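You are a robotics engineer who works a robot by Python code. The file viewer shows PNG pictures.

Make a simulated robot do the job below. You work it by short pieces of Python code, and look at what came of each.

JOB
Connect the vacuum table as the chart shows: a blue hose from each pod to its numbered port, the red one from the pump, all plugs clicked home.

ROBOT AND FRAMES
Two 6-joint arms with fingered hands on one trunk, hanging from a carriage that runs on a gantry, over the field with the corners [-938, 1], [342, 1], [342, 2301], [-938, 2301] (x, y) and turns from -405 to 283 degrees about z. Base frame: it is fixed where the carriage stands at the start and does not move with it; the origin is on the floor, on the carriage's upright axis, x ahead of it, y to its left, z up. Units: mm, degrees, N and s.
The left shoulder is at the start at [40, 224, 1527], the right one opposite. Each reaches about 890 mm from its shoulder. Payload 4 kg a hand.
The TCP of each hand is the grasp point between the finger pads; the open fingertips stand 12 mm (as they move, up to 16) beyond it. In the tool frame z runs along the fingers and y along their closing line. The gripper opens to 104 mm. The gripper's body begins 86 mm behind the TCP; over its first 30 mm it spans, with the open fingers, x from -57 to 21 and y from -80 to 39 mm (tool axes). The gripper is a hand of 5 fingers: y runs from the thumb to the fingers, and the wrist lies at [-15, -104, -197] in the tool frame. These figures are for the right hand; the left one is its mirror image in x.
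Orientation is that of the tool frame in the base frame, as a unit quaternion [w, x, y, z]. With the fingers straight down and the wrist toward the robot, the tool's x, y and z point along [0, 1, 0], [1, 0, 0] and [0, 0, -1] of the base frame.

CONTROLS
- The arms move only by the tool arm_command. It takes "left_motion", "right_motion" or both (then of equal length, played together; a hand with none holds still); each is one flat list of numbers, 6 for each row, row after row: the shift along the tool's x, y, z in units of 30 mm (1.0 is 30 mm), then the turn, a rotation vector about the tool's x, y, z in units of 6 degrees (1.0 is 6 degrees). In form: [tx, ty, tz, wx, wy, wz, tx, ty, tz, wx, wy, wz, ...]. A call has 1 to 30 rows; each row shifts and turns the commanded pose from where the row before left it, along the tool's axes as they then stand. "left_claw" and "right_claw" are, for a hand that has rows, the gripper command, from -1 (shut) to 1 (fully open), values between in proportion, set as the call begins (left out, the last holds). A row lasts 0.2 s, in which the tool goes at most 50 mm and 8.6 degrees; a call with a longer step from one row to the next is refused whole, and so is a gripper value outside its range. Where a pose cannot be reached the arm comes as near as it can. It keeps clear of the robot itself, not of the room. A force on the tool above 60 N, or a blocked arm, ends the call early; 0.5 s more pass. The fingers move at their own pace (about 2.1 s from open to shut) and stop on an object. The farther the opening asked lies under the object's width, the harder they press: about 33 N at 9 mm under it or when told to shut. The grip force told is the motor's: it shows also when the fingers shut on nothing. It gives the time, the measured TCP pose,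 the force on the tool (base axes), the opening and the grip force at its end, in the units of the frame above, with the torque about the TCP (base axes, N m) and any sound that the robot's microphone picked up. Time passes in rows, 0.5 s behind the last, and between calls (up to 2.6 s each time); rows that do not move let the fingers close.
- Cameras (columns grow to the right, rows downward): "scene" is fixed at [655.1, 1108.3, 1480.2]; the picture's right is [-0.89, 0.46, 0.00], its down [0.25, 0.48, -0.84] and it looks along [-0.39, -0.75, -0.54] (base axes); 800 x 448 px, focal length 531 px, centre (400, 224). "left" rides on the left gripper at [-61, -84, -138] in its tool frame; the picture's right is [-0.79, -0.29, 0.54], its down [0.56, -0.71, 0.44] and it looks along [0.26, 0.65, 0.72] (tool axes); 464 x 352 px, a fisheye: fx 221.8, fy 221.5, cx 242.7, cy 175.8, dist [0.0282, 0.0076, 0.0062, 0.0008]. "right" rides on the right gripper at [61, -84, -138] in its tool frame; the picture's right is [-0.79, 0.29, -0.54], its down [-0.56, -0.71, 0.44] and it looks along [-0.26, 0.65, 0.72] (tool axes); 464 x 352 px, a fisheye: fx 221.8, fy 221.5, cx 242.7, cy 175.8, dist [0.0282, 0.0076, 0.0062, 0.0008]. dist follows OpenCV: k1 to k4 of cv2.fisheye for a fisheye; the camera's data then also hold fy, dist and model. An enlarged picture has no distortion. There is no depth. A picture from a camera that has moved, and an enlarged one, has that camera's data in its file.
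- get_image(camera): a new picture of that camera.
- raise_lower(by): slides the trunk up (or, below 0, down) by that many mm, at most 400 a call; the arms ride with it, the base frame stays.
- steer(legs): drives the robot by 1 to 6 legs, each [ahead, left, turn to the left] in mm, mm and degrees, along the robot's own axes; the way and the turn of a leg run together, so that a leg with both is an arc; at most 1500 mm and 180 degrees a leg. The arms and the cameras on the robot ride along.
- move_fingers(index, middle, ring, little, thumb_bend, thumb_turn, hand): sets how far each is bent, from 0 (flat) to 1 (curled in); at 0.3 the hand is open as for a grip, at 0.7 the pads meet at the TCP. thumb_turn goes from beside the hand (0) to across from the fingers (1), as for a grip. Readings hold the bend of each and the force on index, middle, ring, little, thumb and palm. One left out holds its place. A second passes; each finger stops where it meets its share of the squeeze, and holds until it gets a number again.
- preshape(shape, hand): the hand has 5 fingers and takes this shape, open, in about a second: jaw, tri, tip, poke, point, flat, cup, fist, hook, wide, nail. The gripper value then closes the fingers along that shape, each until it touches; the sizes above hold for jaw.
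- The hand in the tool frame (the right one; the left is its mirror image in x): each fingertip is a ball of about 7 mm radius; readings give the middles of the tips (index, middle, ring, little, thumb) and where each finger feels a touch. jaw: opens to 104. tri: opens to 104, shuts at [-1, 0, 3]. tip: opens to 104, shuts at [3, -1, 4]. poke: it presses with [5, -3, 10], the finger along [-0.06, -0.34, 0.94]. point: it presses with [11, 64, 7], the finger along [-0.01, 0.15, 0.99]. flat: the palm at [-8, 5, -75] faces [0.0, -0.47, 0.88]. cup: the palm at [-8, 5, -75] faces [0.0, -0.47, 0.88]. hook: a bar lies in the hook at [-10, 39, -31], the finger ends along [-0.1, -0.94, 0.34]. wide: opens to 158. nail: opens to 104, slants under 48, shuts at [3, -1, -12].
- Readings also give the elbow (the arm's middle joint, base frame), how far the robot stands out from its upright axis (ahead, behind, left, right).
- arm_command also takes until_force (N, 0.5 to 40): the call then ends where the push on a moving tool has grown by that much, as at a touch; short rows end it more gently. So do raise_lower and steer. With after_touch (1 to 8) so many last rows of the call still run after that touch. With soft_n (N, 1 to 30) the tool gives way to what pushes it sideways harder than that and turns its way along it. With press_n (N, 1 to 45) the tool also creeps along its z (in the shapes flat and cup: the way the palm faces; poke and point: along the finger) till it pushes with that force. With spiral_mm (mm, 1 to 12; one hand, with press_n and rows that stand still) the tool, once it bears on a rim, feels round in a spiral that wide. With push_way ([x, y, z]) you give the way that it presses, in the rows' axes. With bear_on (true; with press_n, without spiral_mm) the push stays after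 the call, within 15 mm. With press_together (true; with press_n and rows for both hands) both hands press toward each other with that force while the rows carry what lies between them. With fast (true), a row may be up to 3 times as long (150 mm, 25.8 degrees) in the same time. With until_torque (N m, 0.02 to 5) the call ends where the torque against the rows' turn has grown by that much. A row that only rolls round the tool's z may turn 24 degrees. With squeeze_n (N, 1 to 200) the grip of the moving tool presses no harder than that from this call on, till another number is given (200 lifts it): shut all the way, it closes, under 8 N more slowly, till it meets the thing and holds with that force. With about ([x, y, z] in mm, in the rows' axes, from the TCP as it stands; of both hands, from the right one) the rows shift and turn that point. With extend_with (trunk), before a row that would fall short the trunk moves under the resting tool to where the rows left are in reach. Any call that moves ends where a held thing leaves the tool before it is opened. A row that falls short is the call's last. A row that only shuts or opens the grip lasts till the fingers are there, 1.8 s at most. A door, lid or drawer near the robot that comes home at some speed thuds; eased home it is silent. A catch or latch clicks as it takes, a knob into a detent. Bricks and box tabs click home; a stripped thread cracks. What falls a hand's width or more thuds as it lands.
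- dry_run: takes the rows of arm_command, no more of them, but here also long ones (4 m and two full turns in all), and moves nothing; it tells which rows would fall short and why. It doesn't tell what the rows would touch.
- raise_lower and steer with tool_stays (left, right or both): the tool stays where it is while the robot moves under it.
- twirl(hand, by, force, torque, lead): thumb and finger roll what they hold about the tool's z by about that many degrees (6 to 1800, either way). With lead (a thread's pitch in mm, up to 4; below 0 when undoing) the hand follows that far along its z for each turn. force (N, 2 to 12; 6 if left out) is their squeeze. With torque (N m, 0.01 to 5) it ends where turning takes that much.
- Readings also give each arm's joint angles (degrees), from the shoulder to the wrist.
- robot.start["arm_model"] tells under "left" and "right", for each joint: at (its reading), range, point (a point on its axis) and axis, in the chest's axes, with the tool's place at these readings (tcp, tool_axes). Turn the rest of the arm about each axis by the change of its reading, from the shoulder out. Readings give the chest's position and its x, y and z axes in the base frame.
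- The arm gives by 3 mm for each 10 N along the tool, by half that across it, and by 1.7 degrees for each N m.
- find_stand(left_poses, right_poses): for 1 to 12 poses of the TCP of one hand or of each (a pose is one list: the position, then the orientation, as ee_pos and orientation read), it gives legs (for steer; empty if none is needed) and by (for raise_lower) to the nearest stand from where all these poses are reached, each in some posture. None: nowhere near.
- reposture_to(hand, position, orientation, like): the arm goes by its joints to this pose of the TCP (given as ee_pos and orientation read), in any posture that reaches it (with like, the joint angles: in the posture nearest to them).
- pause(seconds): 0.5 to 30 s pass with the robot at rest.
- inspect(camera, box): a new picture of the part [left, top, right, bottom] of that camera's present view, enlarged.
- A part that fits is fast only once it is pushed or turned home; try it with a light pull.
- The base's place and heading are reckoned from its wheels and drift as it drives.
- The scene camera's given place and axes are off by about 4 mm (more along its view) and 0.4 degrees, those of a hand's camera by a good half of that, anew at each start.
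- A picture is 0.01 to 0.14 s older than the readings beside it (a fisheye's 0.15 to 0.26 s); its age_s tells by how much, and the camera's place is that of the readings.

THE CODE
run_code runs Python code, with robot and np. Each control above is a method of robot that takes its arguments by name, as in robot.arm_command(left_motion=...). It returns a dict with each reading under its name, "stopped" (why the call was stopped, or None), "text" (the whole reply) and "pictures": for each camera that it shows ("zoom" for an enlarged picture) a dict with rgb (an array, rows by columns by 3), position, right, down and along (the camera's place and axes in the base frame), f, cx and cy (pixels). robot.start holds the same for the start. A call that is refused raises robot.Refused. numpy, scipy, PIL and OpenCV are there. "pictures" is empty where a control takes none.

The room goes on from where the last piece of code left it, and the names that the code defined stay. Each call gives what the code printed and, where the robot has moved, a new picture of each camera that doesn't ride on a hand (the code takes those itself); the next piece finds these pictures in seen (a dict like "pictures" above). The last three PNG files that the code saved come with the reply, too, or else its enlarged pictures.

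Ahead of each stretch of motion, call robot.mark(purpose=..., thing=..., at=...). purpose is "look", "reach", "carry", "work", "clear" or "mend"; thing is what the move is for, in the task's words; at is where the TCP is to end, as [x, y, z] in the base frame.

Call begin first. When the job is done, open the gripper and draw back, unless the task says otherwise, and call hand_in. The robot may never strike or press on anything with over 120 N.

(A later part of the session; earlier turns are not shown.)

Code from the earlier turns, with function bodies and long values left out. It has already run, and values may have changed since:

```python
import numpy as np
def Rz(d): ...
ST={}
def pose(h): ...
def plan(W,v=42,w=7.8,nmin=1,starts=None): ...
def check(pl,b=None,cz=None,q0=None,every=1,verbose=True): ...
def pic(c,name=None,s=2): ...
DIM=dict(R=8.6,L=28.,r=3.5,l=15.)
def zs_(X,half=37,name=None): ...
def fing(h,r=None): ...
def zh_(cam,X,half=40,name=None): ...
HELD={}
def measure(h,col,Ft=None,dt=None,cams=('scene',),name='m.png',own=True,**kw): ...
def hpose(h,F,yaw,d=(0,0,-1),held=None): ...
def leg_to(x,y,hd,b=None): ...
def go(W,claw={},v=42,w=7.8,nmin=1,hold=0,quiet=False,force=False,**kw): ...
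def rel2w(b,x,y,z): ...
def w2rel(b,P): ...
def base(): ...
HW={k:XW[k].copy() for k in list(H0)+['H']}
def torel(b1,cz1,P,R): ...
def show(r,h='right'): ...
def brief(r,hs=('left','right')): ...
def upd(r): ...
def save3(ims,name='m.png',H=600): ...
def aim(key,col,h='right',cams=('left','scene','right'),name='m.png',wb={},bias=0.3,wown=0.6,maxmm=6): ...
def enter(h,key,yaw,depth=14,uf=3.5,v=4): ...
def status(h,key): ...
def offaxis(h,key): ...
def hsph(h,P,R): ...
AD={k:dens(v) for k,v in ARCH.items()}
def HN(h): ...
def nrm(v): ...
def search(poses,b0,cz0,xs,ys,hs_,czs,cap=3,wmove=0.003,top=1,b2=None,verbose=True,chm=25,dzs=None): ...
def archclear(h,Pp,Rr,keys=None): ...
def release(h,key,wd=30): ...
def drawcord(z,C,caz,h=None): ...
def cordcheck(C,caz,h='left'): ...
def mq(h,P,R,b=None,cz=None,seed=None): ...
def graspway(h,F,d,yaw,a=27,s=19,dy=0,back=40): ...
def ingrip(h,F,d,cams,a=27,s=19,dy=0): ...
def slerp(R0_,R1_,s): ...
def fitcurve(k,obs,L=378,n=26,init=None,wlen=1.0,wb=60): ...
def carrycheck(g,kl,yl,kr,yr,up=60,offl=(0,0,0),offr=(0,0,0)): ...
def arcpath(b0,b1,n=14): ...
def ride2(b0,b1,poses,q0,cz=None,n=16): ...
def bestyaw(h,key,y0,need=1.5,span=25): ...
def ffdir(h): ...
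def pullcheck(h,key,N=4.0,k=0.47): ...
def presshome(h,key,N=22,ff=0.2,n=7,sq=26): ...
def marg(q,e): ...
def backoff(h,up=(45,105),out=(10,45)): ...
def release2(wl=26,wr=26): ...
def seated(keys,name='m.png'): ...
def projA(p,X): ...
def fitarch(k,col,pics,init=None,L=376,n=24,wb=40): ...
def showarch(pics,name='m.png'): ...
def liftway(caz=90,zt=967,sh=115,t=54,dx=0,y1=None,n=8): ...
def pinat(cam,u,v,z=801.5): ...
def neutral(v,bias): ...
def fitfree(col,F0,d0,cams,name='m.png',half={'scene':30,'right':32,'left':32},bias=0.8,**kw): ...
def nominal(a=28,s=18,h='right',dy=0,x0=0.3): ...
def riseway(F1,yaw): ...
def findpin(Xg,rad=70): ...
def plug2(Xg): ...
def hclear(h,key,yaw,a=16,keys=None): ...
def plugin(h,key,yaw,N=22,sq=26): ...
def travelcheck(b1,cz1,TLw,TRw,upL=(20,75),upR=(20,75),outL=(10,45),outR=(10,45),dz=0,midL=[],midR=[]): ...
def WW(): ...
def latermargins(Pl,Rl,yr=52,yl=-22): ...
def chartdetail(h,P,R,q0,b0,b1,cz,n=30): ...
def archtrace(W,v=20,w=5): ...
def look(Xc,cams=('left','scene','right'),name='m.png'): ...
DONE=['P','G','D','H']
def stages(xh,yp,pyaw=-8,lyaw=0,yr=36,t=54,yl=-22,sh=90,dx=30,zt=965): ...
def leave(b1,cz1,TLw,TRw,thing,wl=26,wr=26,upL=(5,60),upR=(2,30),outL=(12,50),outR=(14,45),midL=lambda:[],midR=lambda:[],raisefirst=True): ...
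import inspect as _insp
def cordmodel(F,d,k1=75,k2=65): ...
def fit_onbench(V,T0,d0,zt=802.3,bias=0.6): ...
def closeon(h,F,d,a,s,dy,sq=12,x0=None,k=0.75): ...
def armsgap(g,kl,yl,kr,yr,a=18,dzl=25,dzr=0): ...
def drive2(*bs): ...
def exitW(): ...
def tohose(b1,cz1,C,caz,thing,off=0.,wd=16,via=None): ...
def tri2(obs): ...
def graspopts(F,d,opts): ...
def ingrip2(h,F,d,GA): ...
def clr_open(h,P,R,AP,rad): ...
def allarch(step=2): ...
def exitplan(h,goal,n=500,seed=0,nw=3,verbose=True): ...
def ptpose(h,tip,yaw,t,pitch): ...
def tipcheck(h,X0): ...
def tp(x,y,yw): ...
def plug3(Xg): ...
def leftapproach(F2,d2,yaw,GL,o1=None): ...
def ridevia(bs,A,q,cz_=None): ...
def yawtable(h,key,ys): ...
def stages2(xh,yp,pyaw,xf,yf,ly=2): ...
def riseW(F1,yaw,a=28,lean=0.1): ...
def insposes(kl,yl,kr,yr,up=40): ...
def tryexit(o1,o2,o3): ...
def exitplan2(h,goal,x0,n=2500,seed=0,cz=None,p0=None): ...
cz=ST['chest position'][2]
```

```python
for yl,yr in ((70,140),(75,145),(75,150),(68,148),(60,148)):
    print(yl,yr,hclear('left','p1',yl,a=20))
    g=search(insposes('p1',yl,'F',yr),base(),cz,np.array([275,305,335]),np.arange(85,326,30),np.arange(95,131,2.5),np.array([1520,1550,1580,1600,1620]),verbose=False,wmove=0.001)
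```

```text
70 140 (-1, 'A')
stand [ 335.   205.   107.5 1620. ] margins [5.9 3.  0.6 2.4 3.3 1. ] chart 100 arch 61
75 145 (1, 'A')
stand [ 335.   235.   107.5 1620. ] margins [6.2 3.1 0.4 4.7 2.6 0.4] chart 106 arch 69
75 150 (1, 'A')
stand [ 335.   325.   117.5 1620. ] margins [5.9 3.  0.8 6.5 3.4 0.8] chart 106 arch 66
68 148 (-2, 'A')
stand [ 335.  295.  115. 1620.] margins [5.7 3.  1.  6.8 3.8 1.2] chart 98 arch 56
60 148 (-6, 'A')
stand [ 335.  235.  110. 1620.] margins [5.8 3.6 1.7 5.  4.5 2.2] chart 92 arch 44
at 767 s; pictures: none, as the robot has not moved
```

```python
b1=(335.,235.,109.); cz1=1614.; yl,yr=66,146
def heldarch(Fa,da,Fb,db,L=376,n=40):
    a_=Fa-da*30; b_=Fb-db*30; t=np.linspace(0,1,n)[:,None]
    def cv(k): return (1-t)**3*a_+3*(1-t)**2*t*(a_-da*k)+3*(1-t)*t**2*(b_-db*k)+t**3*b_
    lo,hi=0,400
    for _ in range(25):
        k=(lo+hi)/2
        if np.linalg.norm(np.diff(cv(k),axis=0),axis=1).sum()>L: hi=k
        else: lo=k
    return cv(k)
HL=nominal(21,20,'left',-5,-1); HR=nominal(12,17,'right',-5,-5)
EL=hpose('left',HW['p1']+[5,-45,95],yl,held=HL); ER=hpose('right',HW['F']+[15,0,95],yr,held=HR)
dz=cz1-ST['chest position'][2]
A={h:torel(b1,cz1,*E) for h,E in (('left',EL),('right',ER))}
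A2={h:(A[h][0]+[0,0,dz],A[h][1]) for h in A}
print(dz,{h:A2[h][0].round() for h in A2},{h:pose(h)[0]+[0,0,dz] for h in A2})
st={h:(pose(h)[0]+[0,0,dz],pose(h)[1]) for h in A}
W={h:[A2[h]] for h in A}
pl=plan(W,v=30,w=7,starts=st); q=check(pl,cz=cz1)
print([round(np.linalg.norm(a-b)) for a,b in zip(pl['left'][0],pl['right'][0])])
for via in [(120,110,35),(150,110,40),(190,130,50),(100,90,40)]:
    print('via',via); ridevia([via,b1],A,q,cz1)
    b=base(); out=[]; prev=b
    for nb in (via,b1):
        for bb in arcpath(prev,nb,14):
            Fs=[]
            for h,hd in (('left',HL),('right',HR)):
                P=rel2w(bb,*w2rel(b,A2[h][0])); R=Rz(bb[2]-b[2])@A2[h][1]; Fs+=[P+R@hd[0],R@hd[1]]
            C=heldarch(*Fs); out.append(min((round(np.linalg.norm(C[:,None]-AD[k][None],axis=2).min()),k) for k in DONE))
        prev=nb
    print('  cord',out[-12:])
```

```text
124.70000000000005 {'left': array([ 63., 118., 958.]), 'right': array([133., -75., 956.])} {'left': array([291.5,  95.4, 962.3]), 'right': array([ 211.8,  -94. , 1158.9])}
left ikerr 0.0 chart (97, 'thumb', 10) qend [-23.  -7.   0.  97.  42. -62. -57.] maxdq 4.0 j2min -10.0 j6 -62.0 -45.0
right ikerr 0.0 chart (124, 'wrist', 10) qend [-10. -11.   0.  86.  30. -54. -51.] maxdq 6.0 j2min -11.0 j6 -100.0 -54.0
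arms (128, 'index', 'index', 7)
[284, 276, 260, 242, 226, 214, 205, 200, 200, 203, 205]
via (120, 110, 35)
left chart 97 arches (100, 'A', 'hand') path [[63, 118], [129, 147], [187, 191], [234, 247], [266, 312]]
right chart 124 arches (281, 'E', 'hand') path [[133, -75], [242, -24], [336, 50], [411, 143], [462, 252]]
base min y 75 max x 120
left chart 149 arches (35, 'A', 'hand') path [[266, 312], [261, 351], [243, 386], [216, 414], [181, 431]]
right chart 300 arches (67, 'G', 'hand') path [[462, 252], [466, 356], [436, 456], [377, 541], [293, 603]]
base min y 109 max x 335
  cord [(157, 'E'), (147, 'E'), (137, 'E'), (128, 'E'), (121, 'E'), (114, 'E'), (109, 'E'), (103, 'E'), (96, 'E'), (89, 'E'), (82, 'E'), (77, 'E')]
via (150, 110, 40)
left chart 97 arches (99, 'A', 'hand') path [[63, 118], [135, 147], [197, 193], [246, 253], [278, 324]]
right chart 124 arches (270, 'E', 'hand') path [[133, -75], [251, -22], [352, 59], [429, 162], [478, 281]]
base min y 67 max x 150
left chart 149 arches (34, 'A', 'hand') path [[278, 324], [267, 361], [246, 393], [216, 417], [181, 431]]
right chart 336 arches (67, 'G', 'hand') path [[478, 281], [471, 379], [436, 471], [374, 548], [293, 603]]
base min y 110 max x 335
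  cord [(147, 'E'), (137, 'E'), (128, 'E'), (120, 'E'), (113, 'E'), (108, 'E'), (104, 'E'), (99, 'E'), (93, 'E'), (87, 'E'), (81, 'E'), (77, 'E')]
via (190, 130, 50)
left chart 97 arches (66, 'E', 'hand') path [[63, 118], [142, 152], [208, 207], [255, 280], [279, 363]]
right chart 124 arches (225, 'E', 'hand') path [[133, -75], [266, -12], [374, 87], [449, 213], [484, 355]]
base min y 63 max x 190
left chart 149 arches (30, 'A', 'hand') path [[279, 363], [262, 389], [239, 410], [211, 424], [181, 431]]
right chart 373 arches (67, 'G', 'hand') path [[484, 355], [462, 434], [421, 504], [363, 562], [293, 603]]
base min y 130 max x 335
  cord [(117, 'E'), (111, 'E'), (106, 'E'), (102, 'E'), (99, 'E'), (97, 'E'), (94, 'E'), (90, 'E'), (87, 'E'), (84, 'E'), (80, 'E'), (77, 'E')]
via (100, 90, 40)
left chart 97 arches (111, 'A', 'hand') path [[63, 118], [120, 147], [169, 190], [206, 243], [228, 304]]
right chart 124 arches (252, 'E', 'hand') path [[133, -75], [237, -22], [324, 55], [389, 151], [428, 261]]
base min y 63 max x 100
left chart 149 arches (37, 'A', 'hand') path [[228, 304], [231, 340], [224, 375], [207, 406], [181, 431]]
right chart 303 arches (67, 'G', 'hand') path [[428, 261], [436, 358], [414, 453], [365, 537], [293, 603]]
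base min y 90 max x 335
  cord [(173, 'E'), (163, 'E'), (154, 'E'), (145, 'E'), (137, 'E'), (129, 'E'), (117, 'E'), (105, 'E'), (97, 'E'), (90, 'E'), (82, 'E'), (77, 'E')]
at 767 s; pictures: none, as the robot has not moved
```

```python
ER=hpose('right',HW['F']+[35,5,90],yr,held=HR); EL=hpose('left',HW['p1']+[0,-42,88],yl,held=HL)
robot.mark(purpose='carry',thing='blue hose for pod F and port 1',at=[float(x) for x in ER[0]])
r=upd(robot.raise_lower(by=float(round(cz1-ST['chest position'][2])))); brief(r); print(r['chest position'])
A={h:torel(b1,ST['chest position'][2],*E) for h,E in (('left',EL),('right',ER))}
W={h:[A[h]] for h in A}
q=check(plan(W,v=30,w=7)); print([mq(h,*A[h]) for h in A])
go(W,v=30,w=7)
fing('left',ST); fing('right',ST)
```

```text
left pos [290.5, 94.9, 963.7] F [0.1, 0.0, -0.1] M [-0.03, -0.03, 0.0] w 9.0 g 8.4
right pos [209.6, -94.0, 1157.7] F [-0.7, 0.2, 0.1] M [-0.03, 0.0, -0.02] w 3.7 g 8.7
[-187.2, 110.9, 1615.5]
left ikerr 0.0 chart (98, 'thumb', 10) qend [-22.  -6.   0.  95.  44. -61. -58.] maxdq 4.0 j2min -10.0 j6 -61.0 -45.0
right ikerr 0.0 chart (132, 'wrist', 0) qend [-10.  -8.   0.  86.  34. -53. -52.] maxdq 6.0 j2min -8.0 j6 -100.0 -53.0
arms (140, 'index', 'index', 7)
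[5.1, 3.3]
10 rows, t 771.2
left pos [68.9, 118.4, 952.2] F [0.1, 0.2, -0.5] M [-0.01, 0.0, 0.02] w 10.0 g 8.1
right pos [127.2, -95.0, 951.9] F [0.5, 0.3, -0.1] M [0.0, 0.01, -0.01] w 3.0 g 8.0
left bend [0.66, 0.67, 1.0, 1.0, 0.67, 1.0] ff [3.9, 3.3, 0.0, 0.0, 6.8, 0.0] tips [-7.3, 13.1, 4.5] [0.3, -12.7, 3.1] touch [[-5.6, 7.8, 3.8], [6.5, 8.0, 9.2], None, None, [-0.9, -6.0, 4.7]]
right bend [0.71, 0.68, 1.0, 1.0, 0.66, 1.0] ff [4.0, 6.8, 0.0, 0.0, 9.1, 0.1] tips [6.3, 4.1, 3.4] [0.1, -12.8, 3.7] touch [[2.7, 1.7, 2.5], [-7.7, 5.2, 4.2], None, None, [-2.4, -8.4, 2.2]]
at 771 s; pictures: scene
```

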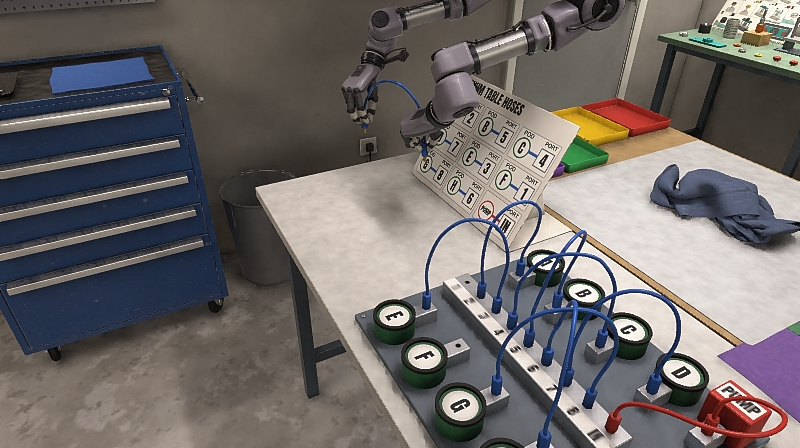

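```python
HELD['right']=(*nominal(10,17,'right',-5,-6),0.)
measure('right','blue',cams=('left','scene'),bias=0.3,wp=4,name='a.png')
measure('left','blue',cams=('right',),bias=0.3,wp=4,name='b.png')
ridevia([(100,90,40),b1],{h:pose(h) for h in ('left','right')},{h:ST[h+'_joint angles'] for h in ('left','right')})
```

```text
right F [ 127.4 -104.1  927.4] d [  3. -14. -99.] tip [ 127.9 -106.2  912.3] | tool F [-13.4  -5.1  21.9] d [-34. -11.  93.] a=20.0 roll 50 score 704
left F [ 69.7 117.3 928.1] d [   2.    4. -100.] tip [ 69.9 118.  912.9] | tool F [ 8.8 -0.7 22.5] d [ 39. -12.  91.] a=23.3 roll 42 score 610
left chart 100 arches (101, 'A', 'hand') path [[69, 118], [126, 149], [174, 194], [210, 249], [230, 311]]
right chart 135 arches (271, 'E', 'hand') path [[127, -95], [236, -43], [328, 35], [398, 133], [442, 246]]
base min y 63 max x 100
left chart 141 arches (32, 'A', 'hand') path [[230, 311], [232, 347], [222, 382], [203, 412], [176, 436]]
right chart 317 arches (68, 'G', 'hand') path [[442, 246], [453, 348], [433, 448], [385, 538], [312, 610]]
base min y 90 max x 335
at 771 s; pictures: a.png, b.png
```

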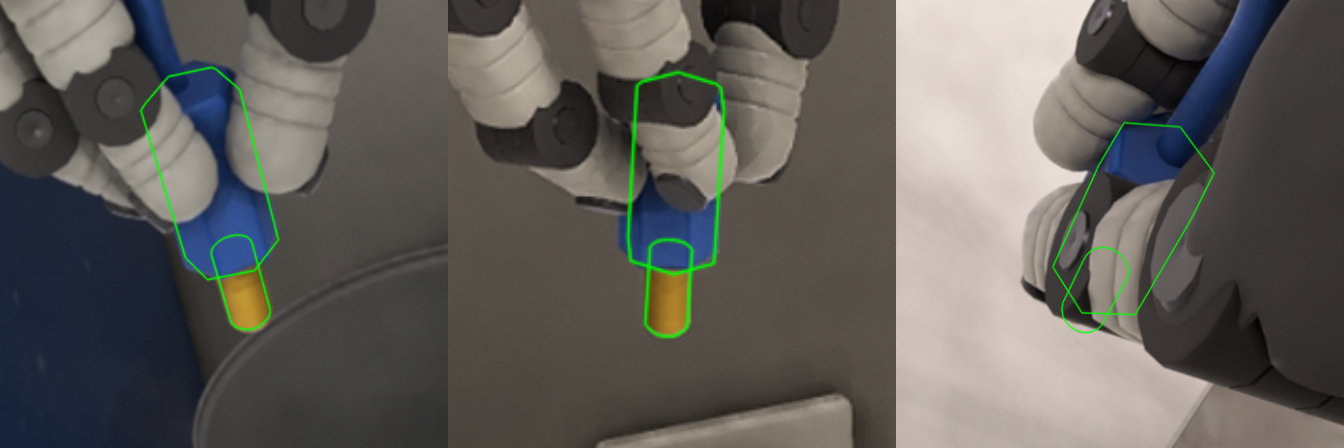

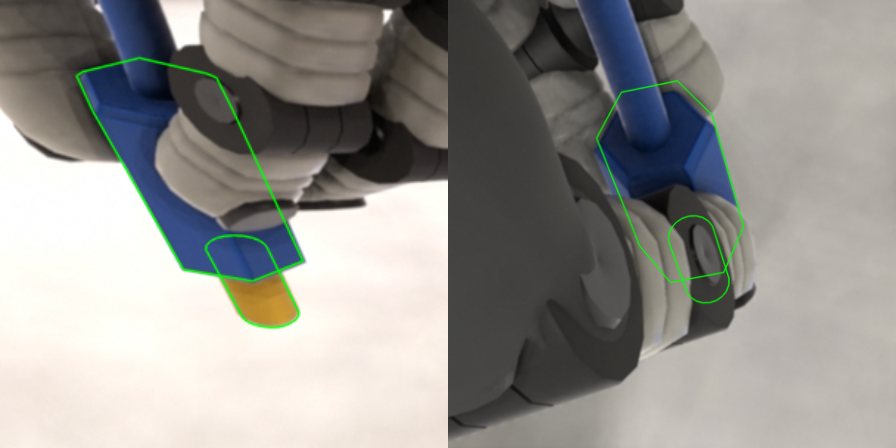

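```python
r=drive2((100,90,40),b1)
measure('right','blue',cams=('left','scene'),bias=0.3,wp=4,name='a.png')
measure('left','blue',cams=('right','scene'),bias=0.3,wp=4,name='b.png')
save3([pic('left')['rgb'],pic('right')['rgb']],'c.png',600)
yawtable('right','F',(135,140,146,152)); yawtable('left','p1',(55,60,66,72,78))
```

```text
left pos [179.8, 427.1, 953.6] F [0.5, 0.4, -0.4] M [0.01, 0.01, 0.01] w 10.0 g 8.8
right pos [319.4, 599.7, 952.7] F [-0.1, 0.3, 0.6] M [0.01, 0.0, 0.01] w 3.2 g 8.4
t 777.3 base [340.9, 225.6, 108.4] [338.4, 224.6, 1613.7]
right F [323.7 605.3 927.7] d [   7.    7. -100.] tip [324.8 606.4 912.5] | tool F [-12.   -2.7  22.9] d [-30. -11.  95.] a=17.4 roll 32 score 719
left F [179.9 426.8 928. ] d [  -5.   -2. -100.] tip [179.2 426.4 912.9] | tool F [ 9.  -2.4 23.8] d [ 39. -13.  91.] a=23.2 roll 36 score 1057
right 135 [(1.8, 50), (2.3, 49), (3.0, 48), (3.4, 47)] lowest 853
right 140 [(2.7, 47), (3.2, 45), (3.9, 43), (4.2, 43)] lowest 853
right 146 [(3.7, 42), (4.1, 40), (4.8, 38), (5.1, 38)] lowest 853
right 152 [(4.5, 37), (4.9, 35), (5.5, 34), (5.0, 33)] lowest 853
left 55 [(7.8, -5), (8.1, -5), (8.3, -4), (7.3, -4)] lowest 852
left 60 [(7.8, -3), (8.0, -3), (8.4, -2), (8.2, -2)] lowest 852
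left 66 [(7.5, 0), (7.8, 1), (8.2, 1), (8.4, 1)] lowest 852
left 72 [(7.0, 2), (7.3, 2), (7.8, 4), (8.0, 4)] lowest 852
left 78 [(6.3, 1), (6.6, 2), (7.2, 3), (7.4, 4)] lowest 852
at 777 s; pictures: scene, a.png, b.png, c.png
```

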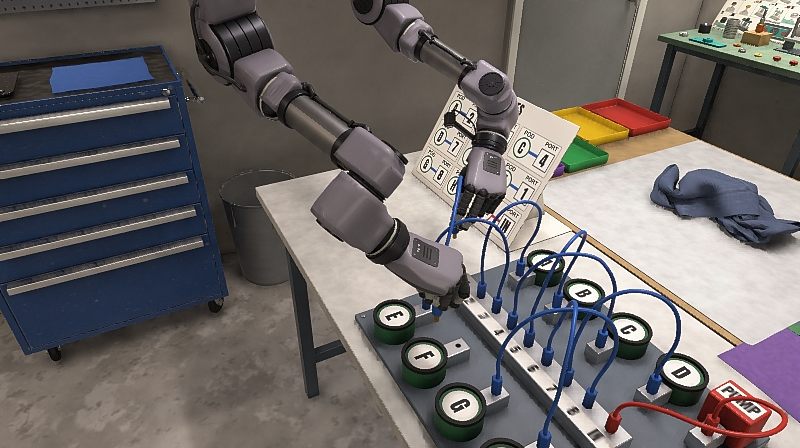

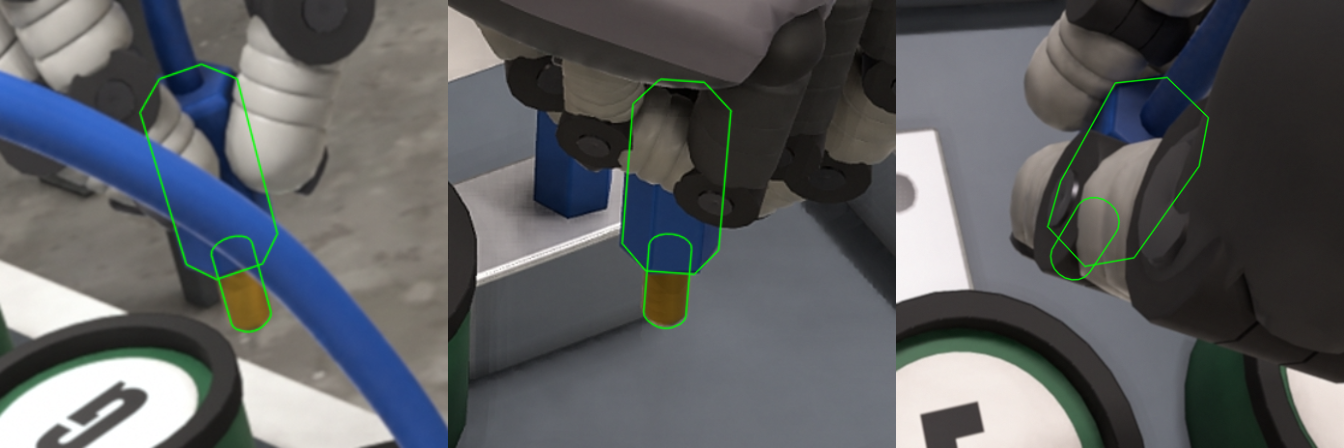

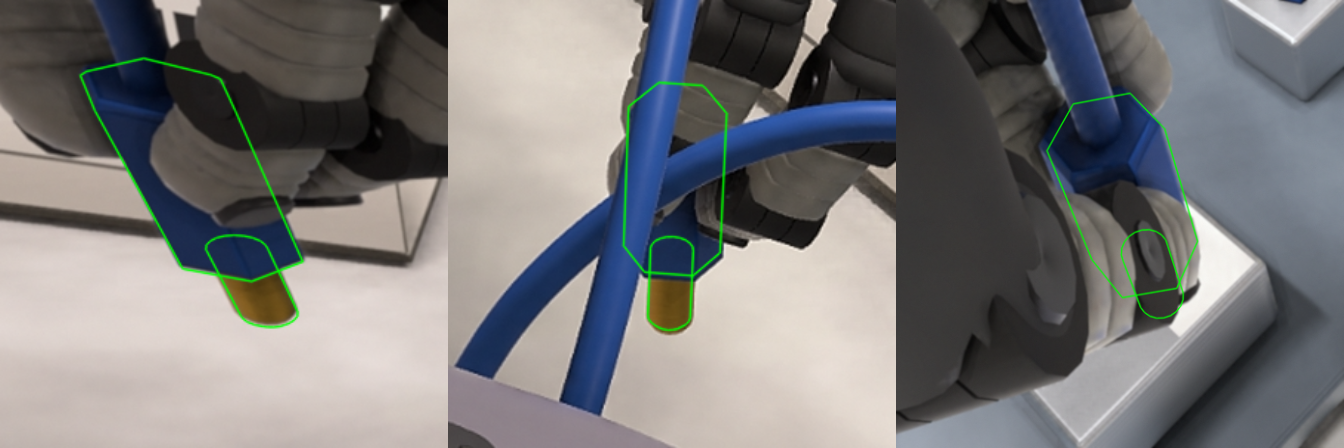

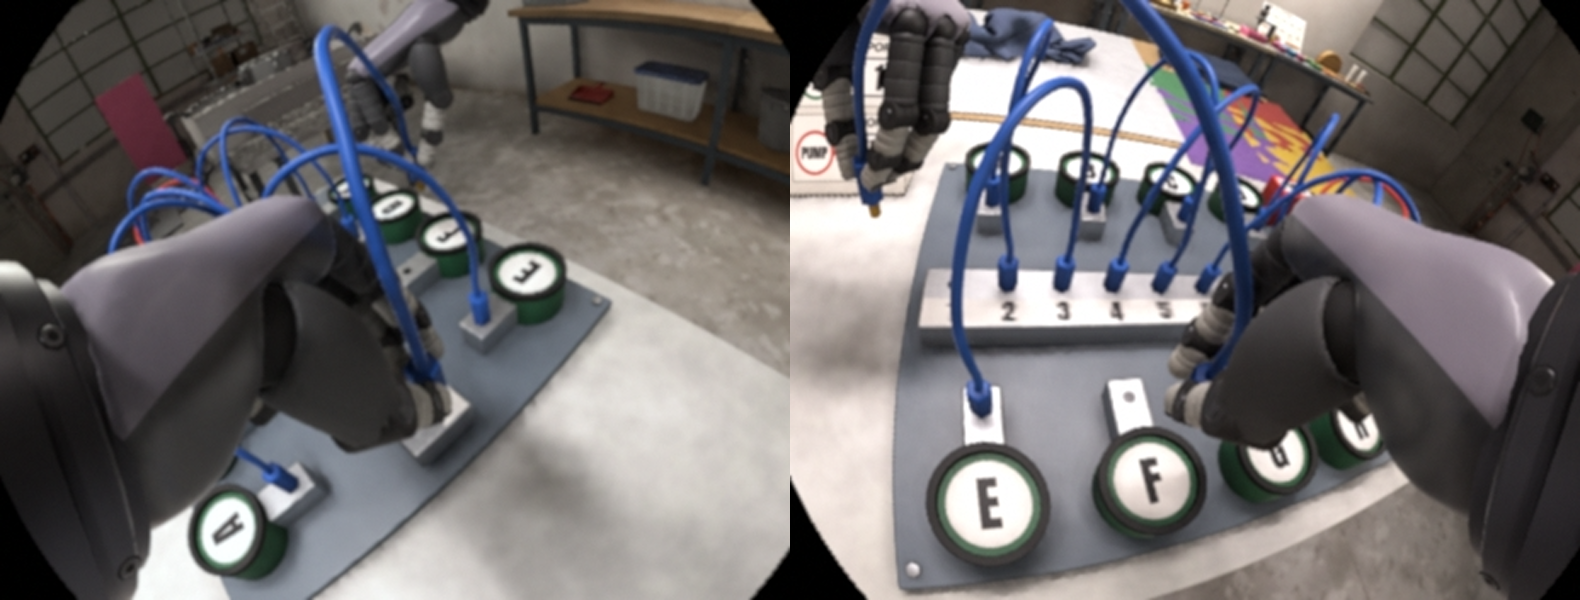

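```python
yl,yr=72,144
PR=hpose('right',HW['F']+[0,0,DIM['l']+7],yr); PL=hpose('left',HW['p1']+[1,-10,DIM['l']+24],yl)
pR,RR=pose('right'); pL,RL=pose('left')
W={'right':[(PR[0]+[8,0,28],slerp(RR,PR[1],0.8)),PR],'left':[(PL[0]+[2,-16,16],slerp(RL,PL[1],0.7)),PL]}
q=archtrace(W)
robot.mark(purpose='carry',thing='blue hose plug to pod F',at=[float(x) for x in PR[0]])
go(W,v=20,w=5,hold=1)
aim('F','blue','right')
save3([pic('left')['rgb'],pic('right')['rgb']],'c.png',600)
```

```text
right ikerr 0.0 chart (341, 'index', 6) qend [  2.  -7.   0.  60.  46. -43. -61.] maxdq 6.0 j2min -8.0 j6 -54.0 -43.0
left ikerr 0.0 chart (113, 'wrist', 6) qend [-13.  -4.   0.  78.  53. -51. -61.] maxdq 4.0 j2min -6.0 j6 -62.0 -51.0
arms (112, 'index', 'index', 6)
right [(80, 'G'), (76, 'G'), (66, 'G'), (56, 'G'), (48, 'G'), (45, 'G'), (43, 'G')]
left [(41, 'A'), (38, 'A'), (31, 'A'), (24, 'A'), (16, 'A'), (11, 'A'), (8, 'A')]
7 rows, t 779.0
right pos [277.8, 603.1, 887.3] F [0.3, -0.5, 0.0] M [0.0, -0.01, -0.02] w 3.5 g 8.3
left pos [175.7, 464.9, 903.3] F [0.1, 0.3, -0.8] M [-0.02, -0.02, 0.01] w 9.2 g 8.2
  left hole shift 0.1 0.4 q 1.00
  scene hole shift -0.0 0.1 q 1.00
  right hole shift -2.0 0.7 q 0.55 unused
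tip-hole [-0.8  0.2  8.9] d [  -6.   -2. -100.] | tool F [-11.3  -2.2  20.9] a=14.1 dy -4 score 457
at 779 s; pictures: scene, m.png, c.png
```

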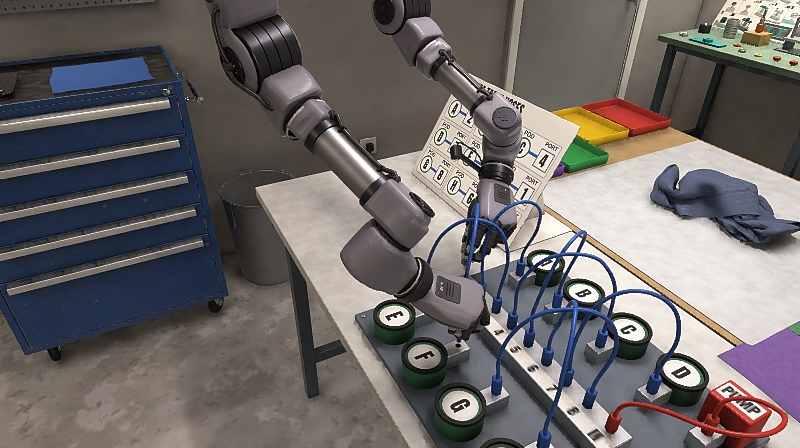

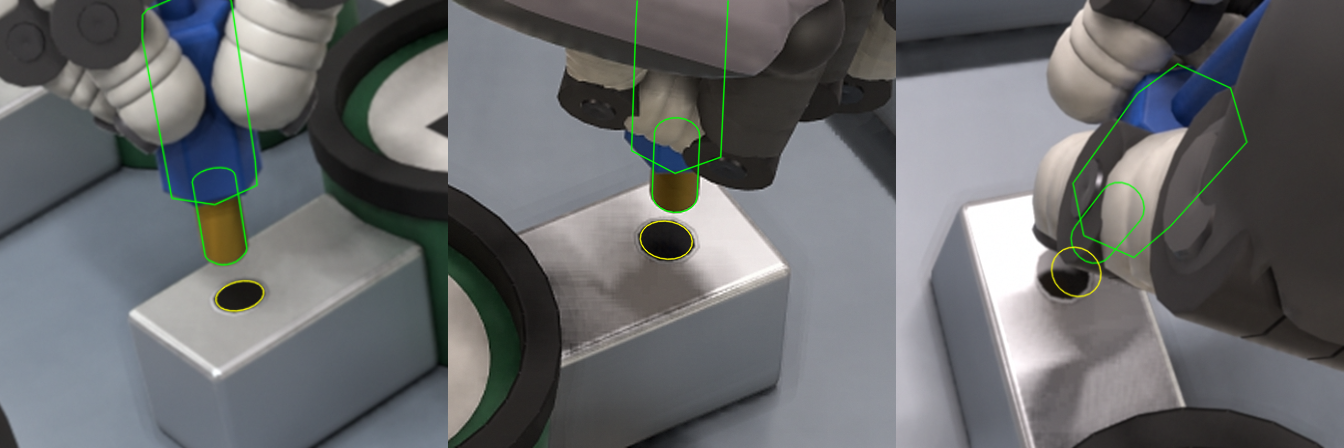

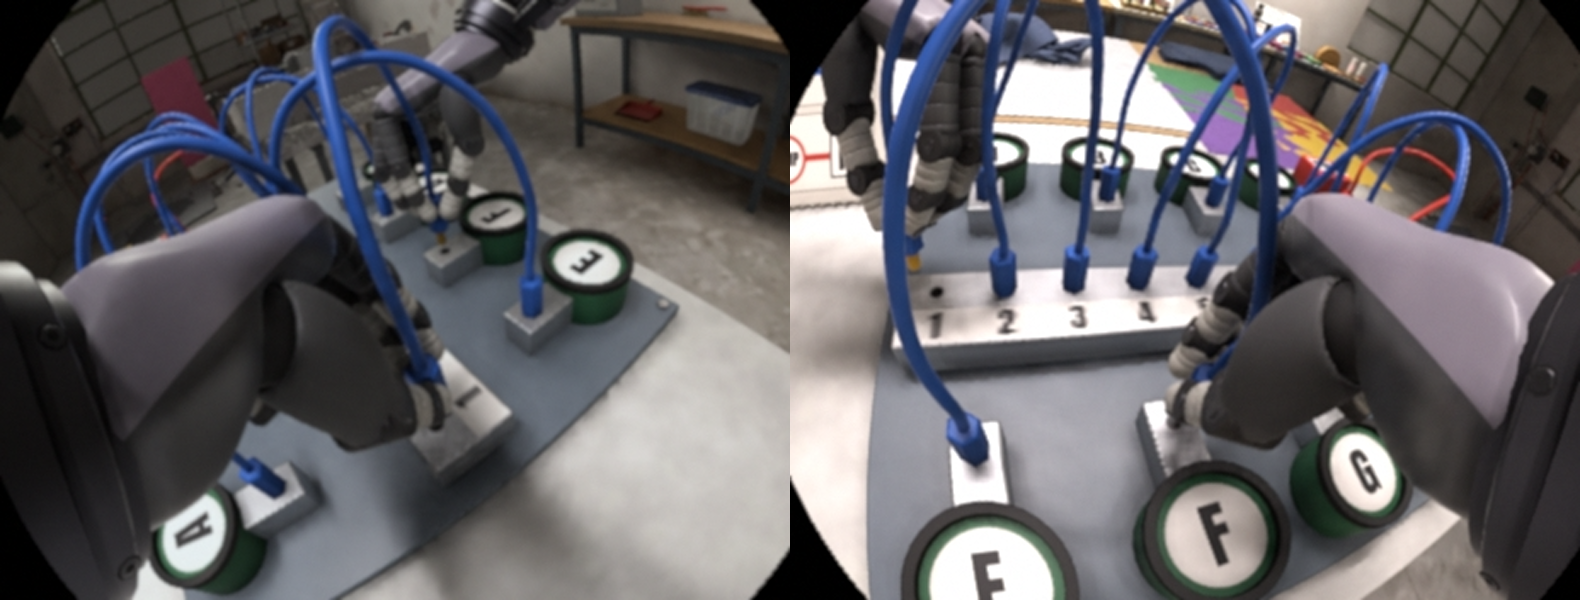

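```python
print(mq('right',*hpose('right',HW['F']+[0,0,15],yr)),mq('right',*hpose('right',HW['F']+[0,0,-5],yr)))
ok=plugin('right','F',yr); print(ok)
```

```text
1.8 2.7
8 rows, t 781.2
STOPPED: stopped in row 6 (right hand): the force on the tool changed by as much as was asked; the commanded pose now lies on the row's line, as far along as the tool got
right pos [276.8, 603.0, 879.1] F [-0.2, 0.4, 1.6] M [0.03, 0.01, 0.03] w 2.1 g 10.2
t 781.2 {'ee_pos': [276.8, 603.0, 879.1], 'contact_force': [-0.2, 0.4, 1.6], 'moment': [0.03, 0.01, 0.03], 'gripper_width': 2.1, 'grasp_force': 10.2, 'finger forces': [3.7, 9.3, 0.0, 0.0, 10.2, 0.1]} | heard: None
  rigid model: gap 16.2 axis at hole [0.6 0.8] d [   0.   -0. -100.] moment at hole [1. 1. 3.] Ncm
NOT IN
False
at 781 s; pictures: scene, m.png
```

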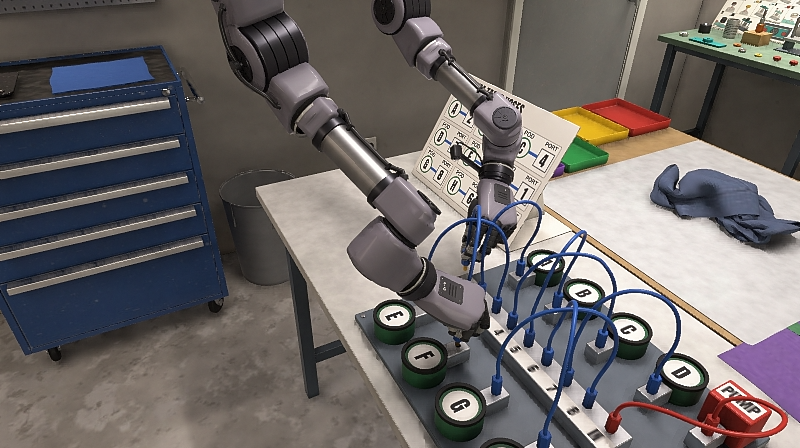

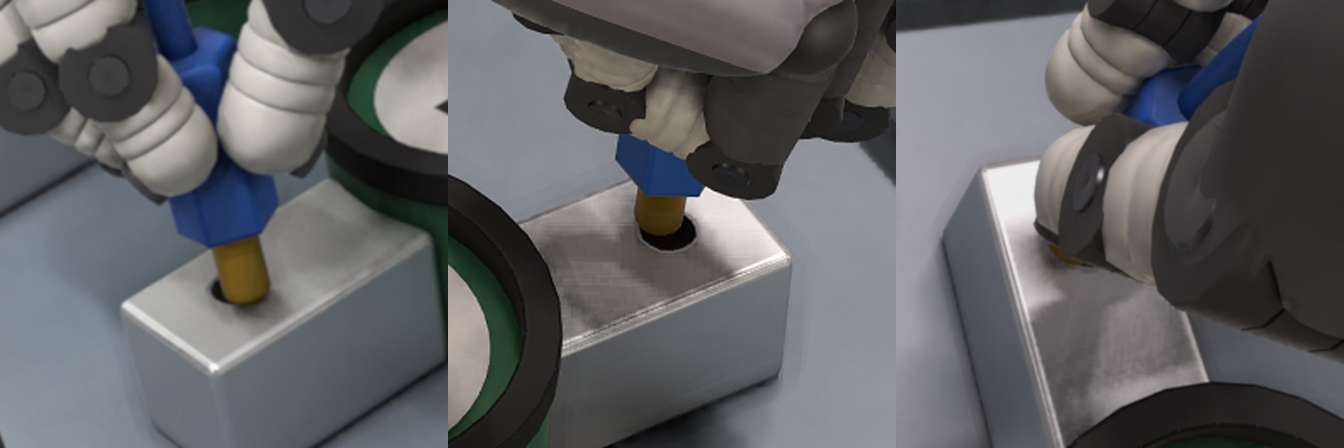

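```python
old=HELD['right']
F,d=aim('F','blue','right',cams=('left','scene'))
fing('right',ST)
z1=zh_('left',HW['F']+[0,0,8],16); z2=zs_(HW['F']+[0,0,8],14)
save3([z1['rgb'],z2['rgb']],'c.png',600)
```

```text
left hole shift -0.7 0.6 q 0.28 unused
  scene hole shift 0.2 0.3 q 0.63
tip-hole [-0.2 -3.  -1.2] d [  -2.   -9. -100.] | tool F [-9.7 -3.5 23.5] a=9.1 dy -6 score 190
right bend [0.71, 0.68, 1.0, 1.0, 0.67, 1.0] ff [3.7, 9.3, 0.0, 0.0, 10.2, 0.1] tips [6.9, 2.5, 4.1] [0.2, -11.9, 3.1] touch [[1.3, 2.1, 1.5], [-7.9, 6.2, 3.6], None, None, [-2.1, -6.8, 3.1]]
at 781 s; pictures: m.png, c.png
```

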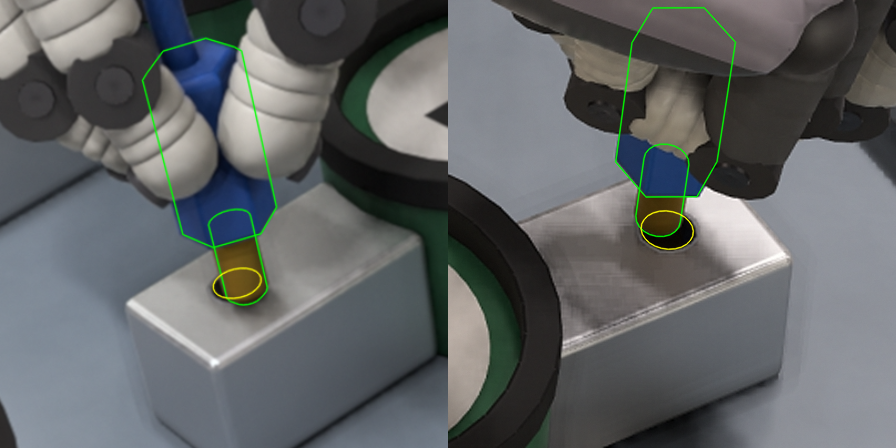

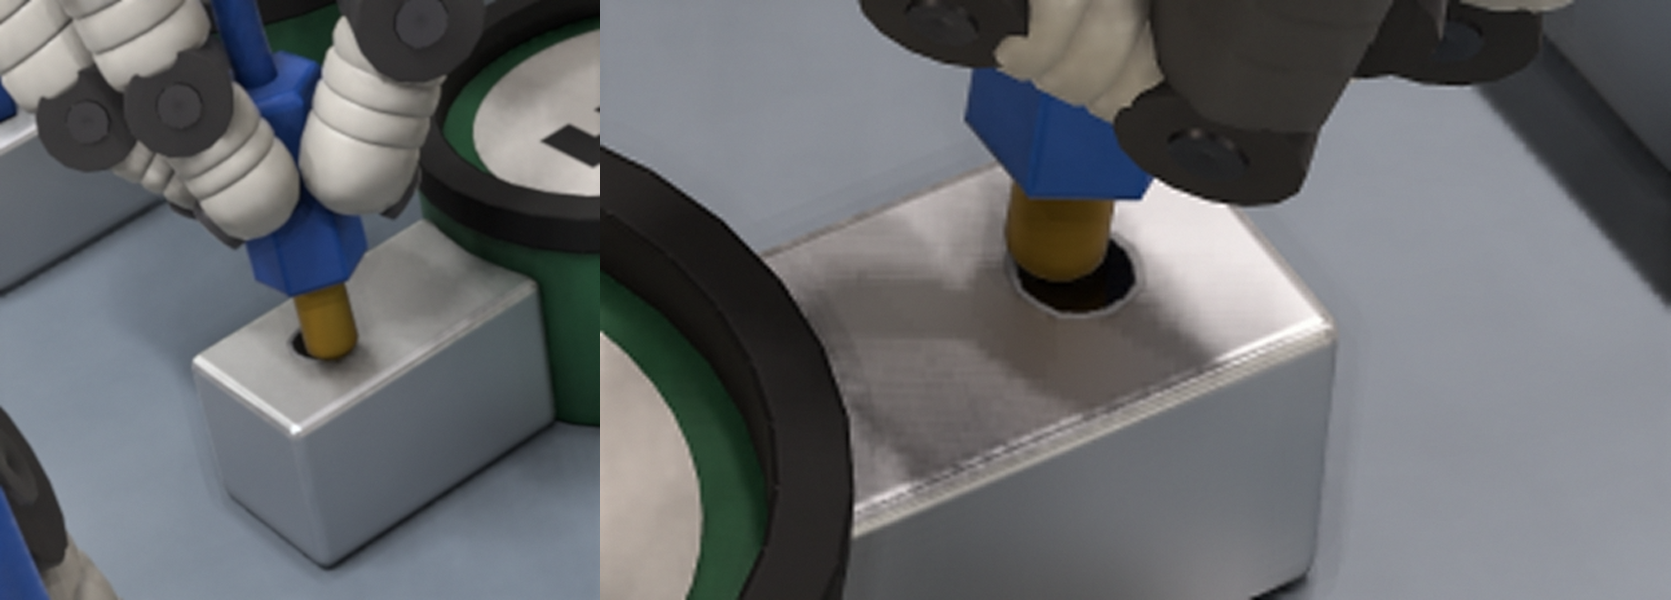

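```python
robot.mark(purpose='mend',thing='blue hose plug at pod F',at=[float(x) for x in hpose('right',HW['F']+[0,0,DIM['l']+1.5],yr)[0]])
p,R=pose('right'); Fn=F+[0,0.3,0.9]; dn=nrm(d*0.8+0.2*np.array([0,0,-1]))
HELD['right']=(R.T@(Fn-p),R.T@dn,HELD['right'][2])
T=hpose('right',HW['F']+[0,0,DIM['l']+2.0],yr); print(T[0]-p,mq('right',*T),mq('right',*hpose('right',HW['F']+[0,0,-5],yr)))
go({'right':[(p+[0,0.5,2.0],R),T]},v=4,w=2.5,hold=1)
F,d=aim('F','blue','right',cams=('left','scene'))
z1=zh_('left',HW['F']+[0,0,8],16); z2=zs_(HW['F']+[0,0,8],14)
save3([z1['rgb'],z2['rgb']],'c.png',600)
```

```text
[-0.7 -0.4  2.1] 0.5 1.6
5 rows, t 782.6
right pos [274.8, 601.3, 880.7] F [0.1, 0.0, -0.3] M [0.02, -0.03, 0.0] w 2.9 g 8.5
  left hole shift 0.2 0.8 q 0.58
  scene hole shift -0.0 0.3 q 0.71
tip-hole [-0.7 -1.2  1.6] d [  -2.   -3. -100.] | tool F [-10.7  -3.7  22.3] a=8.3 dy -6 score 647
at 783 s; pictures: scene, m.png, c.png
```

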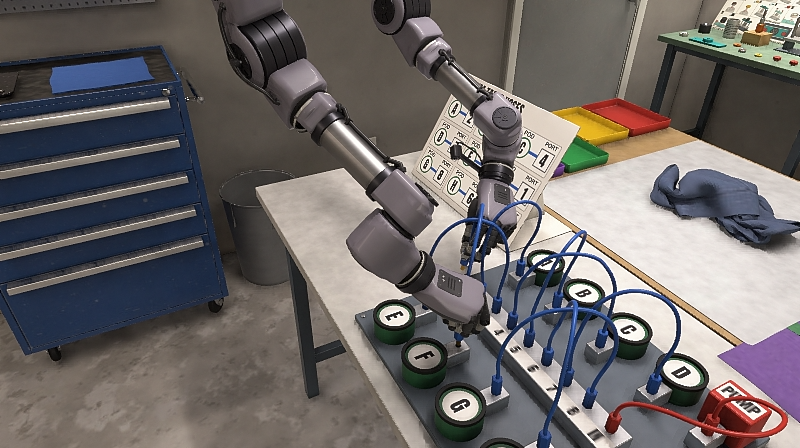

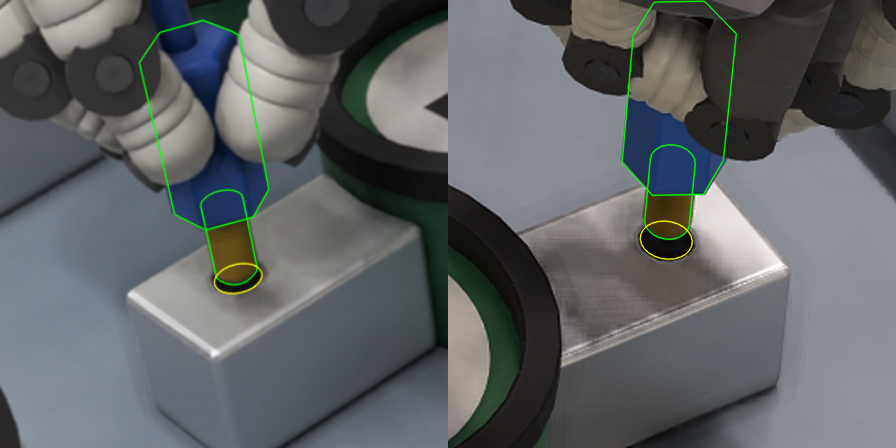

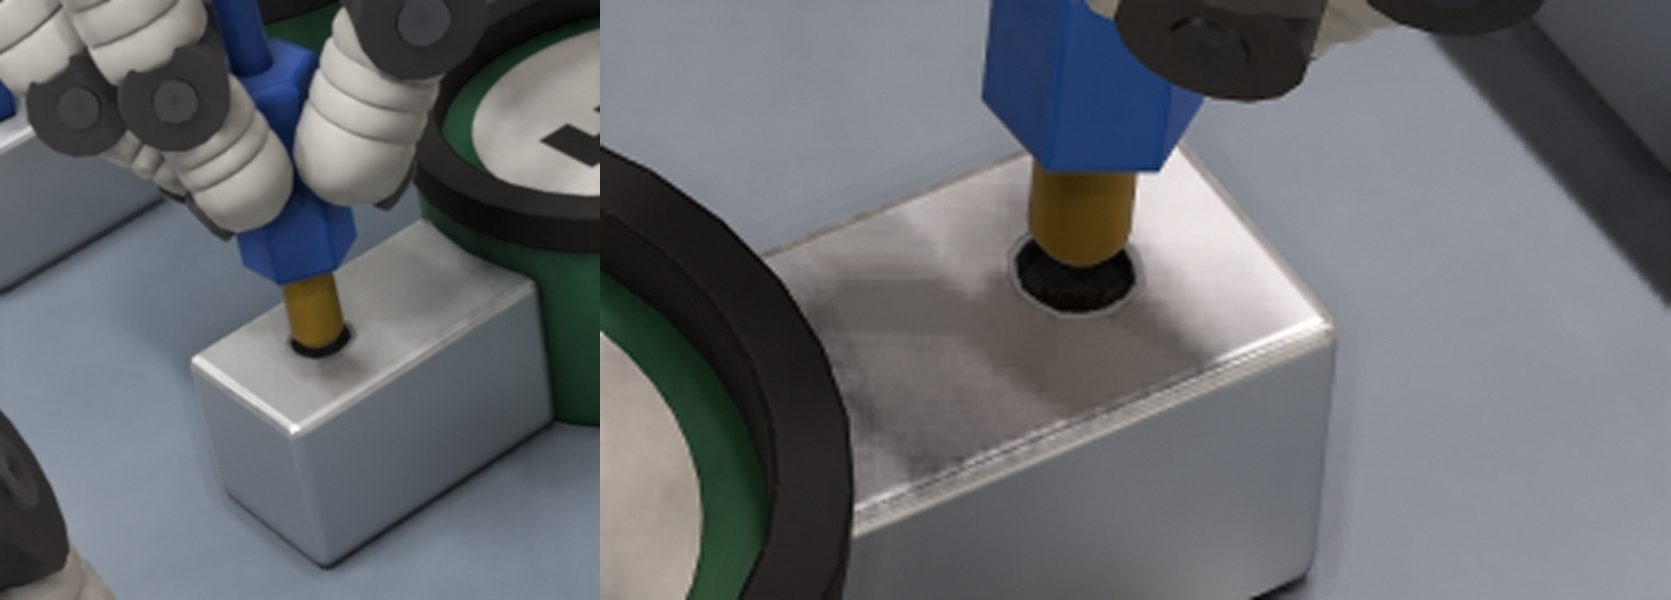

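```python
print(ST['right_joint angles'])
p,R=pose('right')
robot.mark(purpose='work',thing='blue hose plug into pod F',at=[float(x) for x in p+[0.8,1.3,-17]])
r=go({'right':[(p+[0.8,1.2,-0.3],R),(p+[0.9,1.3,-3],R),(p+[0.8,1.2,-11.5],R)]},v=3,w=2.5,quiet=True,until_force=3.5); show(r,'right'); status('right','F')
print(offaxis('right','F'))
look(HW['F']+[0,0,12])
```

```text
[-0.2, -10.5, 0.0, 61.1, 37.6, -37.1, -60.8]
6 rows, t 785.0
STOPPED: stopped in row 6 (right hand): the force on the tool changed by as much as was asked; the commanded pose now lies on the row's line, as far along as the tool got
right pos [273.7, 602.5, 872.6] F [1.1, 0.8, -1.4] M [-0.02, -0.04, -0.02] w 2.9 g 10.9
t 785.0 {'ee_pos': [273.7, 602.5, 872.6], 'contact_force': [1.1, 0.8, -1.4], 'moment': [-0.02, -0.04, -0.02], 'gripper_width': 2.9, 'grasp_force': 10.9, 'finger forces': [2.8, 9.8, 0.1, 0.0, 10.7, 0.0]} | heard: None
  rigid model: gap 8.7 axis at hole [-1.6  0.1] d [  -2.   -3. -100.] moment at hole [-4. -1. -2.] Ncm
(array([-1. ,  1.2,  0. ]), np.float64(8.697101714946257))
at 785 s; pictures: scene, m.png
```

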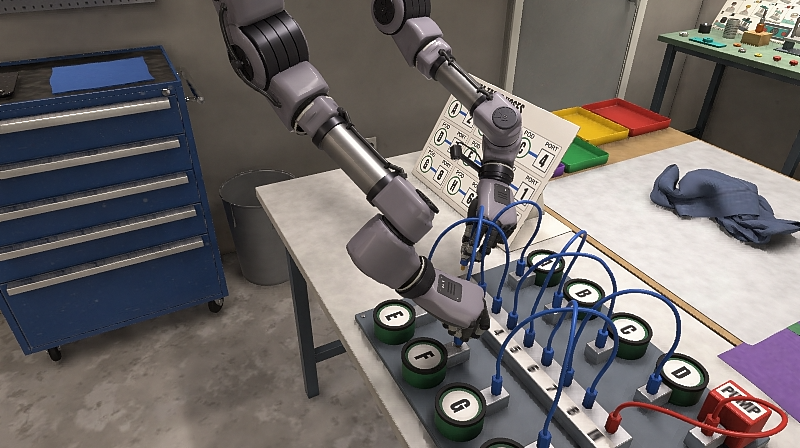

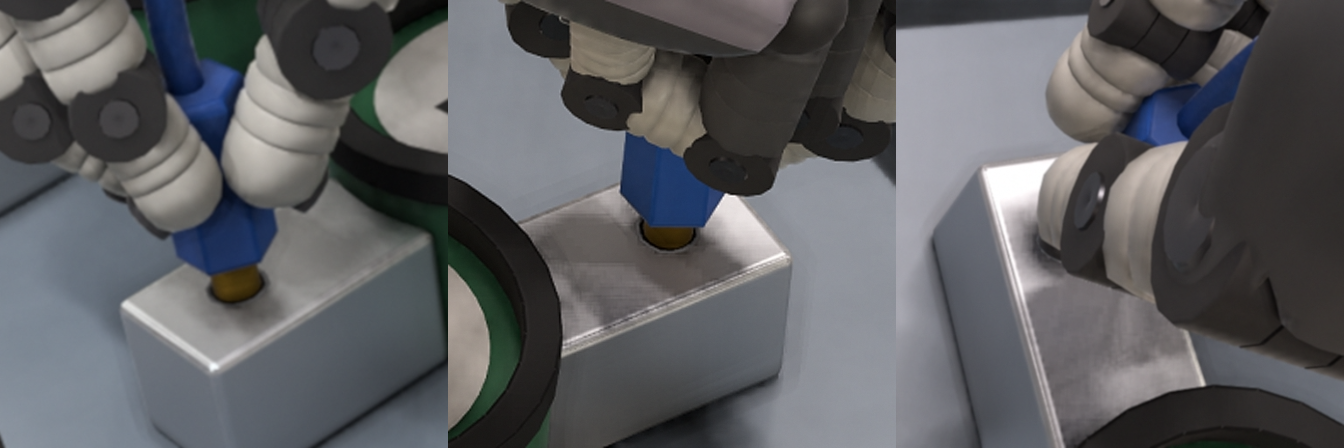

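```python
print(offaxis('right','F'), ffdir('right'))
r=presshome('right','F',N=22,sq=26); fing('right',r)
look(HW['F']+[0,0,12])
```

```text
(array([-1. ,  1.2,  0. ]), np.float64(8.697101714946257)) [-0.6  0.8  0. ]
** heard snap at 786.5
t 786.5 {'ee_pos': [276.3, 601.8, 862.4], 'contact_force': [-0.8, -5.4, 24.7], 'mean force': [-0.63, -1.67, 15.14], 'moment': [0.16, -0.09, 0.05], 'gripper_width': 1.8, 'grasp_force': 25.9, 'finger forces': [16.0, 22.3, 0.1, 0.0, 31.8, 0.0]} | heard: snap
  rigid model: gap -1.5 axis at hole [ 1. -0.] d [  -3.   -2. -100.] moment at hole [19. -2.  7.] Ncm
right bend [0.72, 0.68, 1.0, 1.0, 0.66, 1.0] ff [16.0, 22.3, 0.1, 0.0, 31.8, 0.0] tips [5.1, -0.8, 1.9] [1.7, -9.8, 2.2] touch [[1.4, 0.0, -2.8], [-9.0, 7.2, 4.3], None, None, [0.1, -5.7, 2.2]]
at 787 s; pictures: scene, m.png
```

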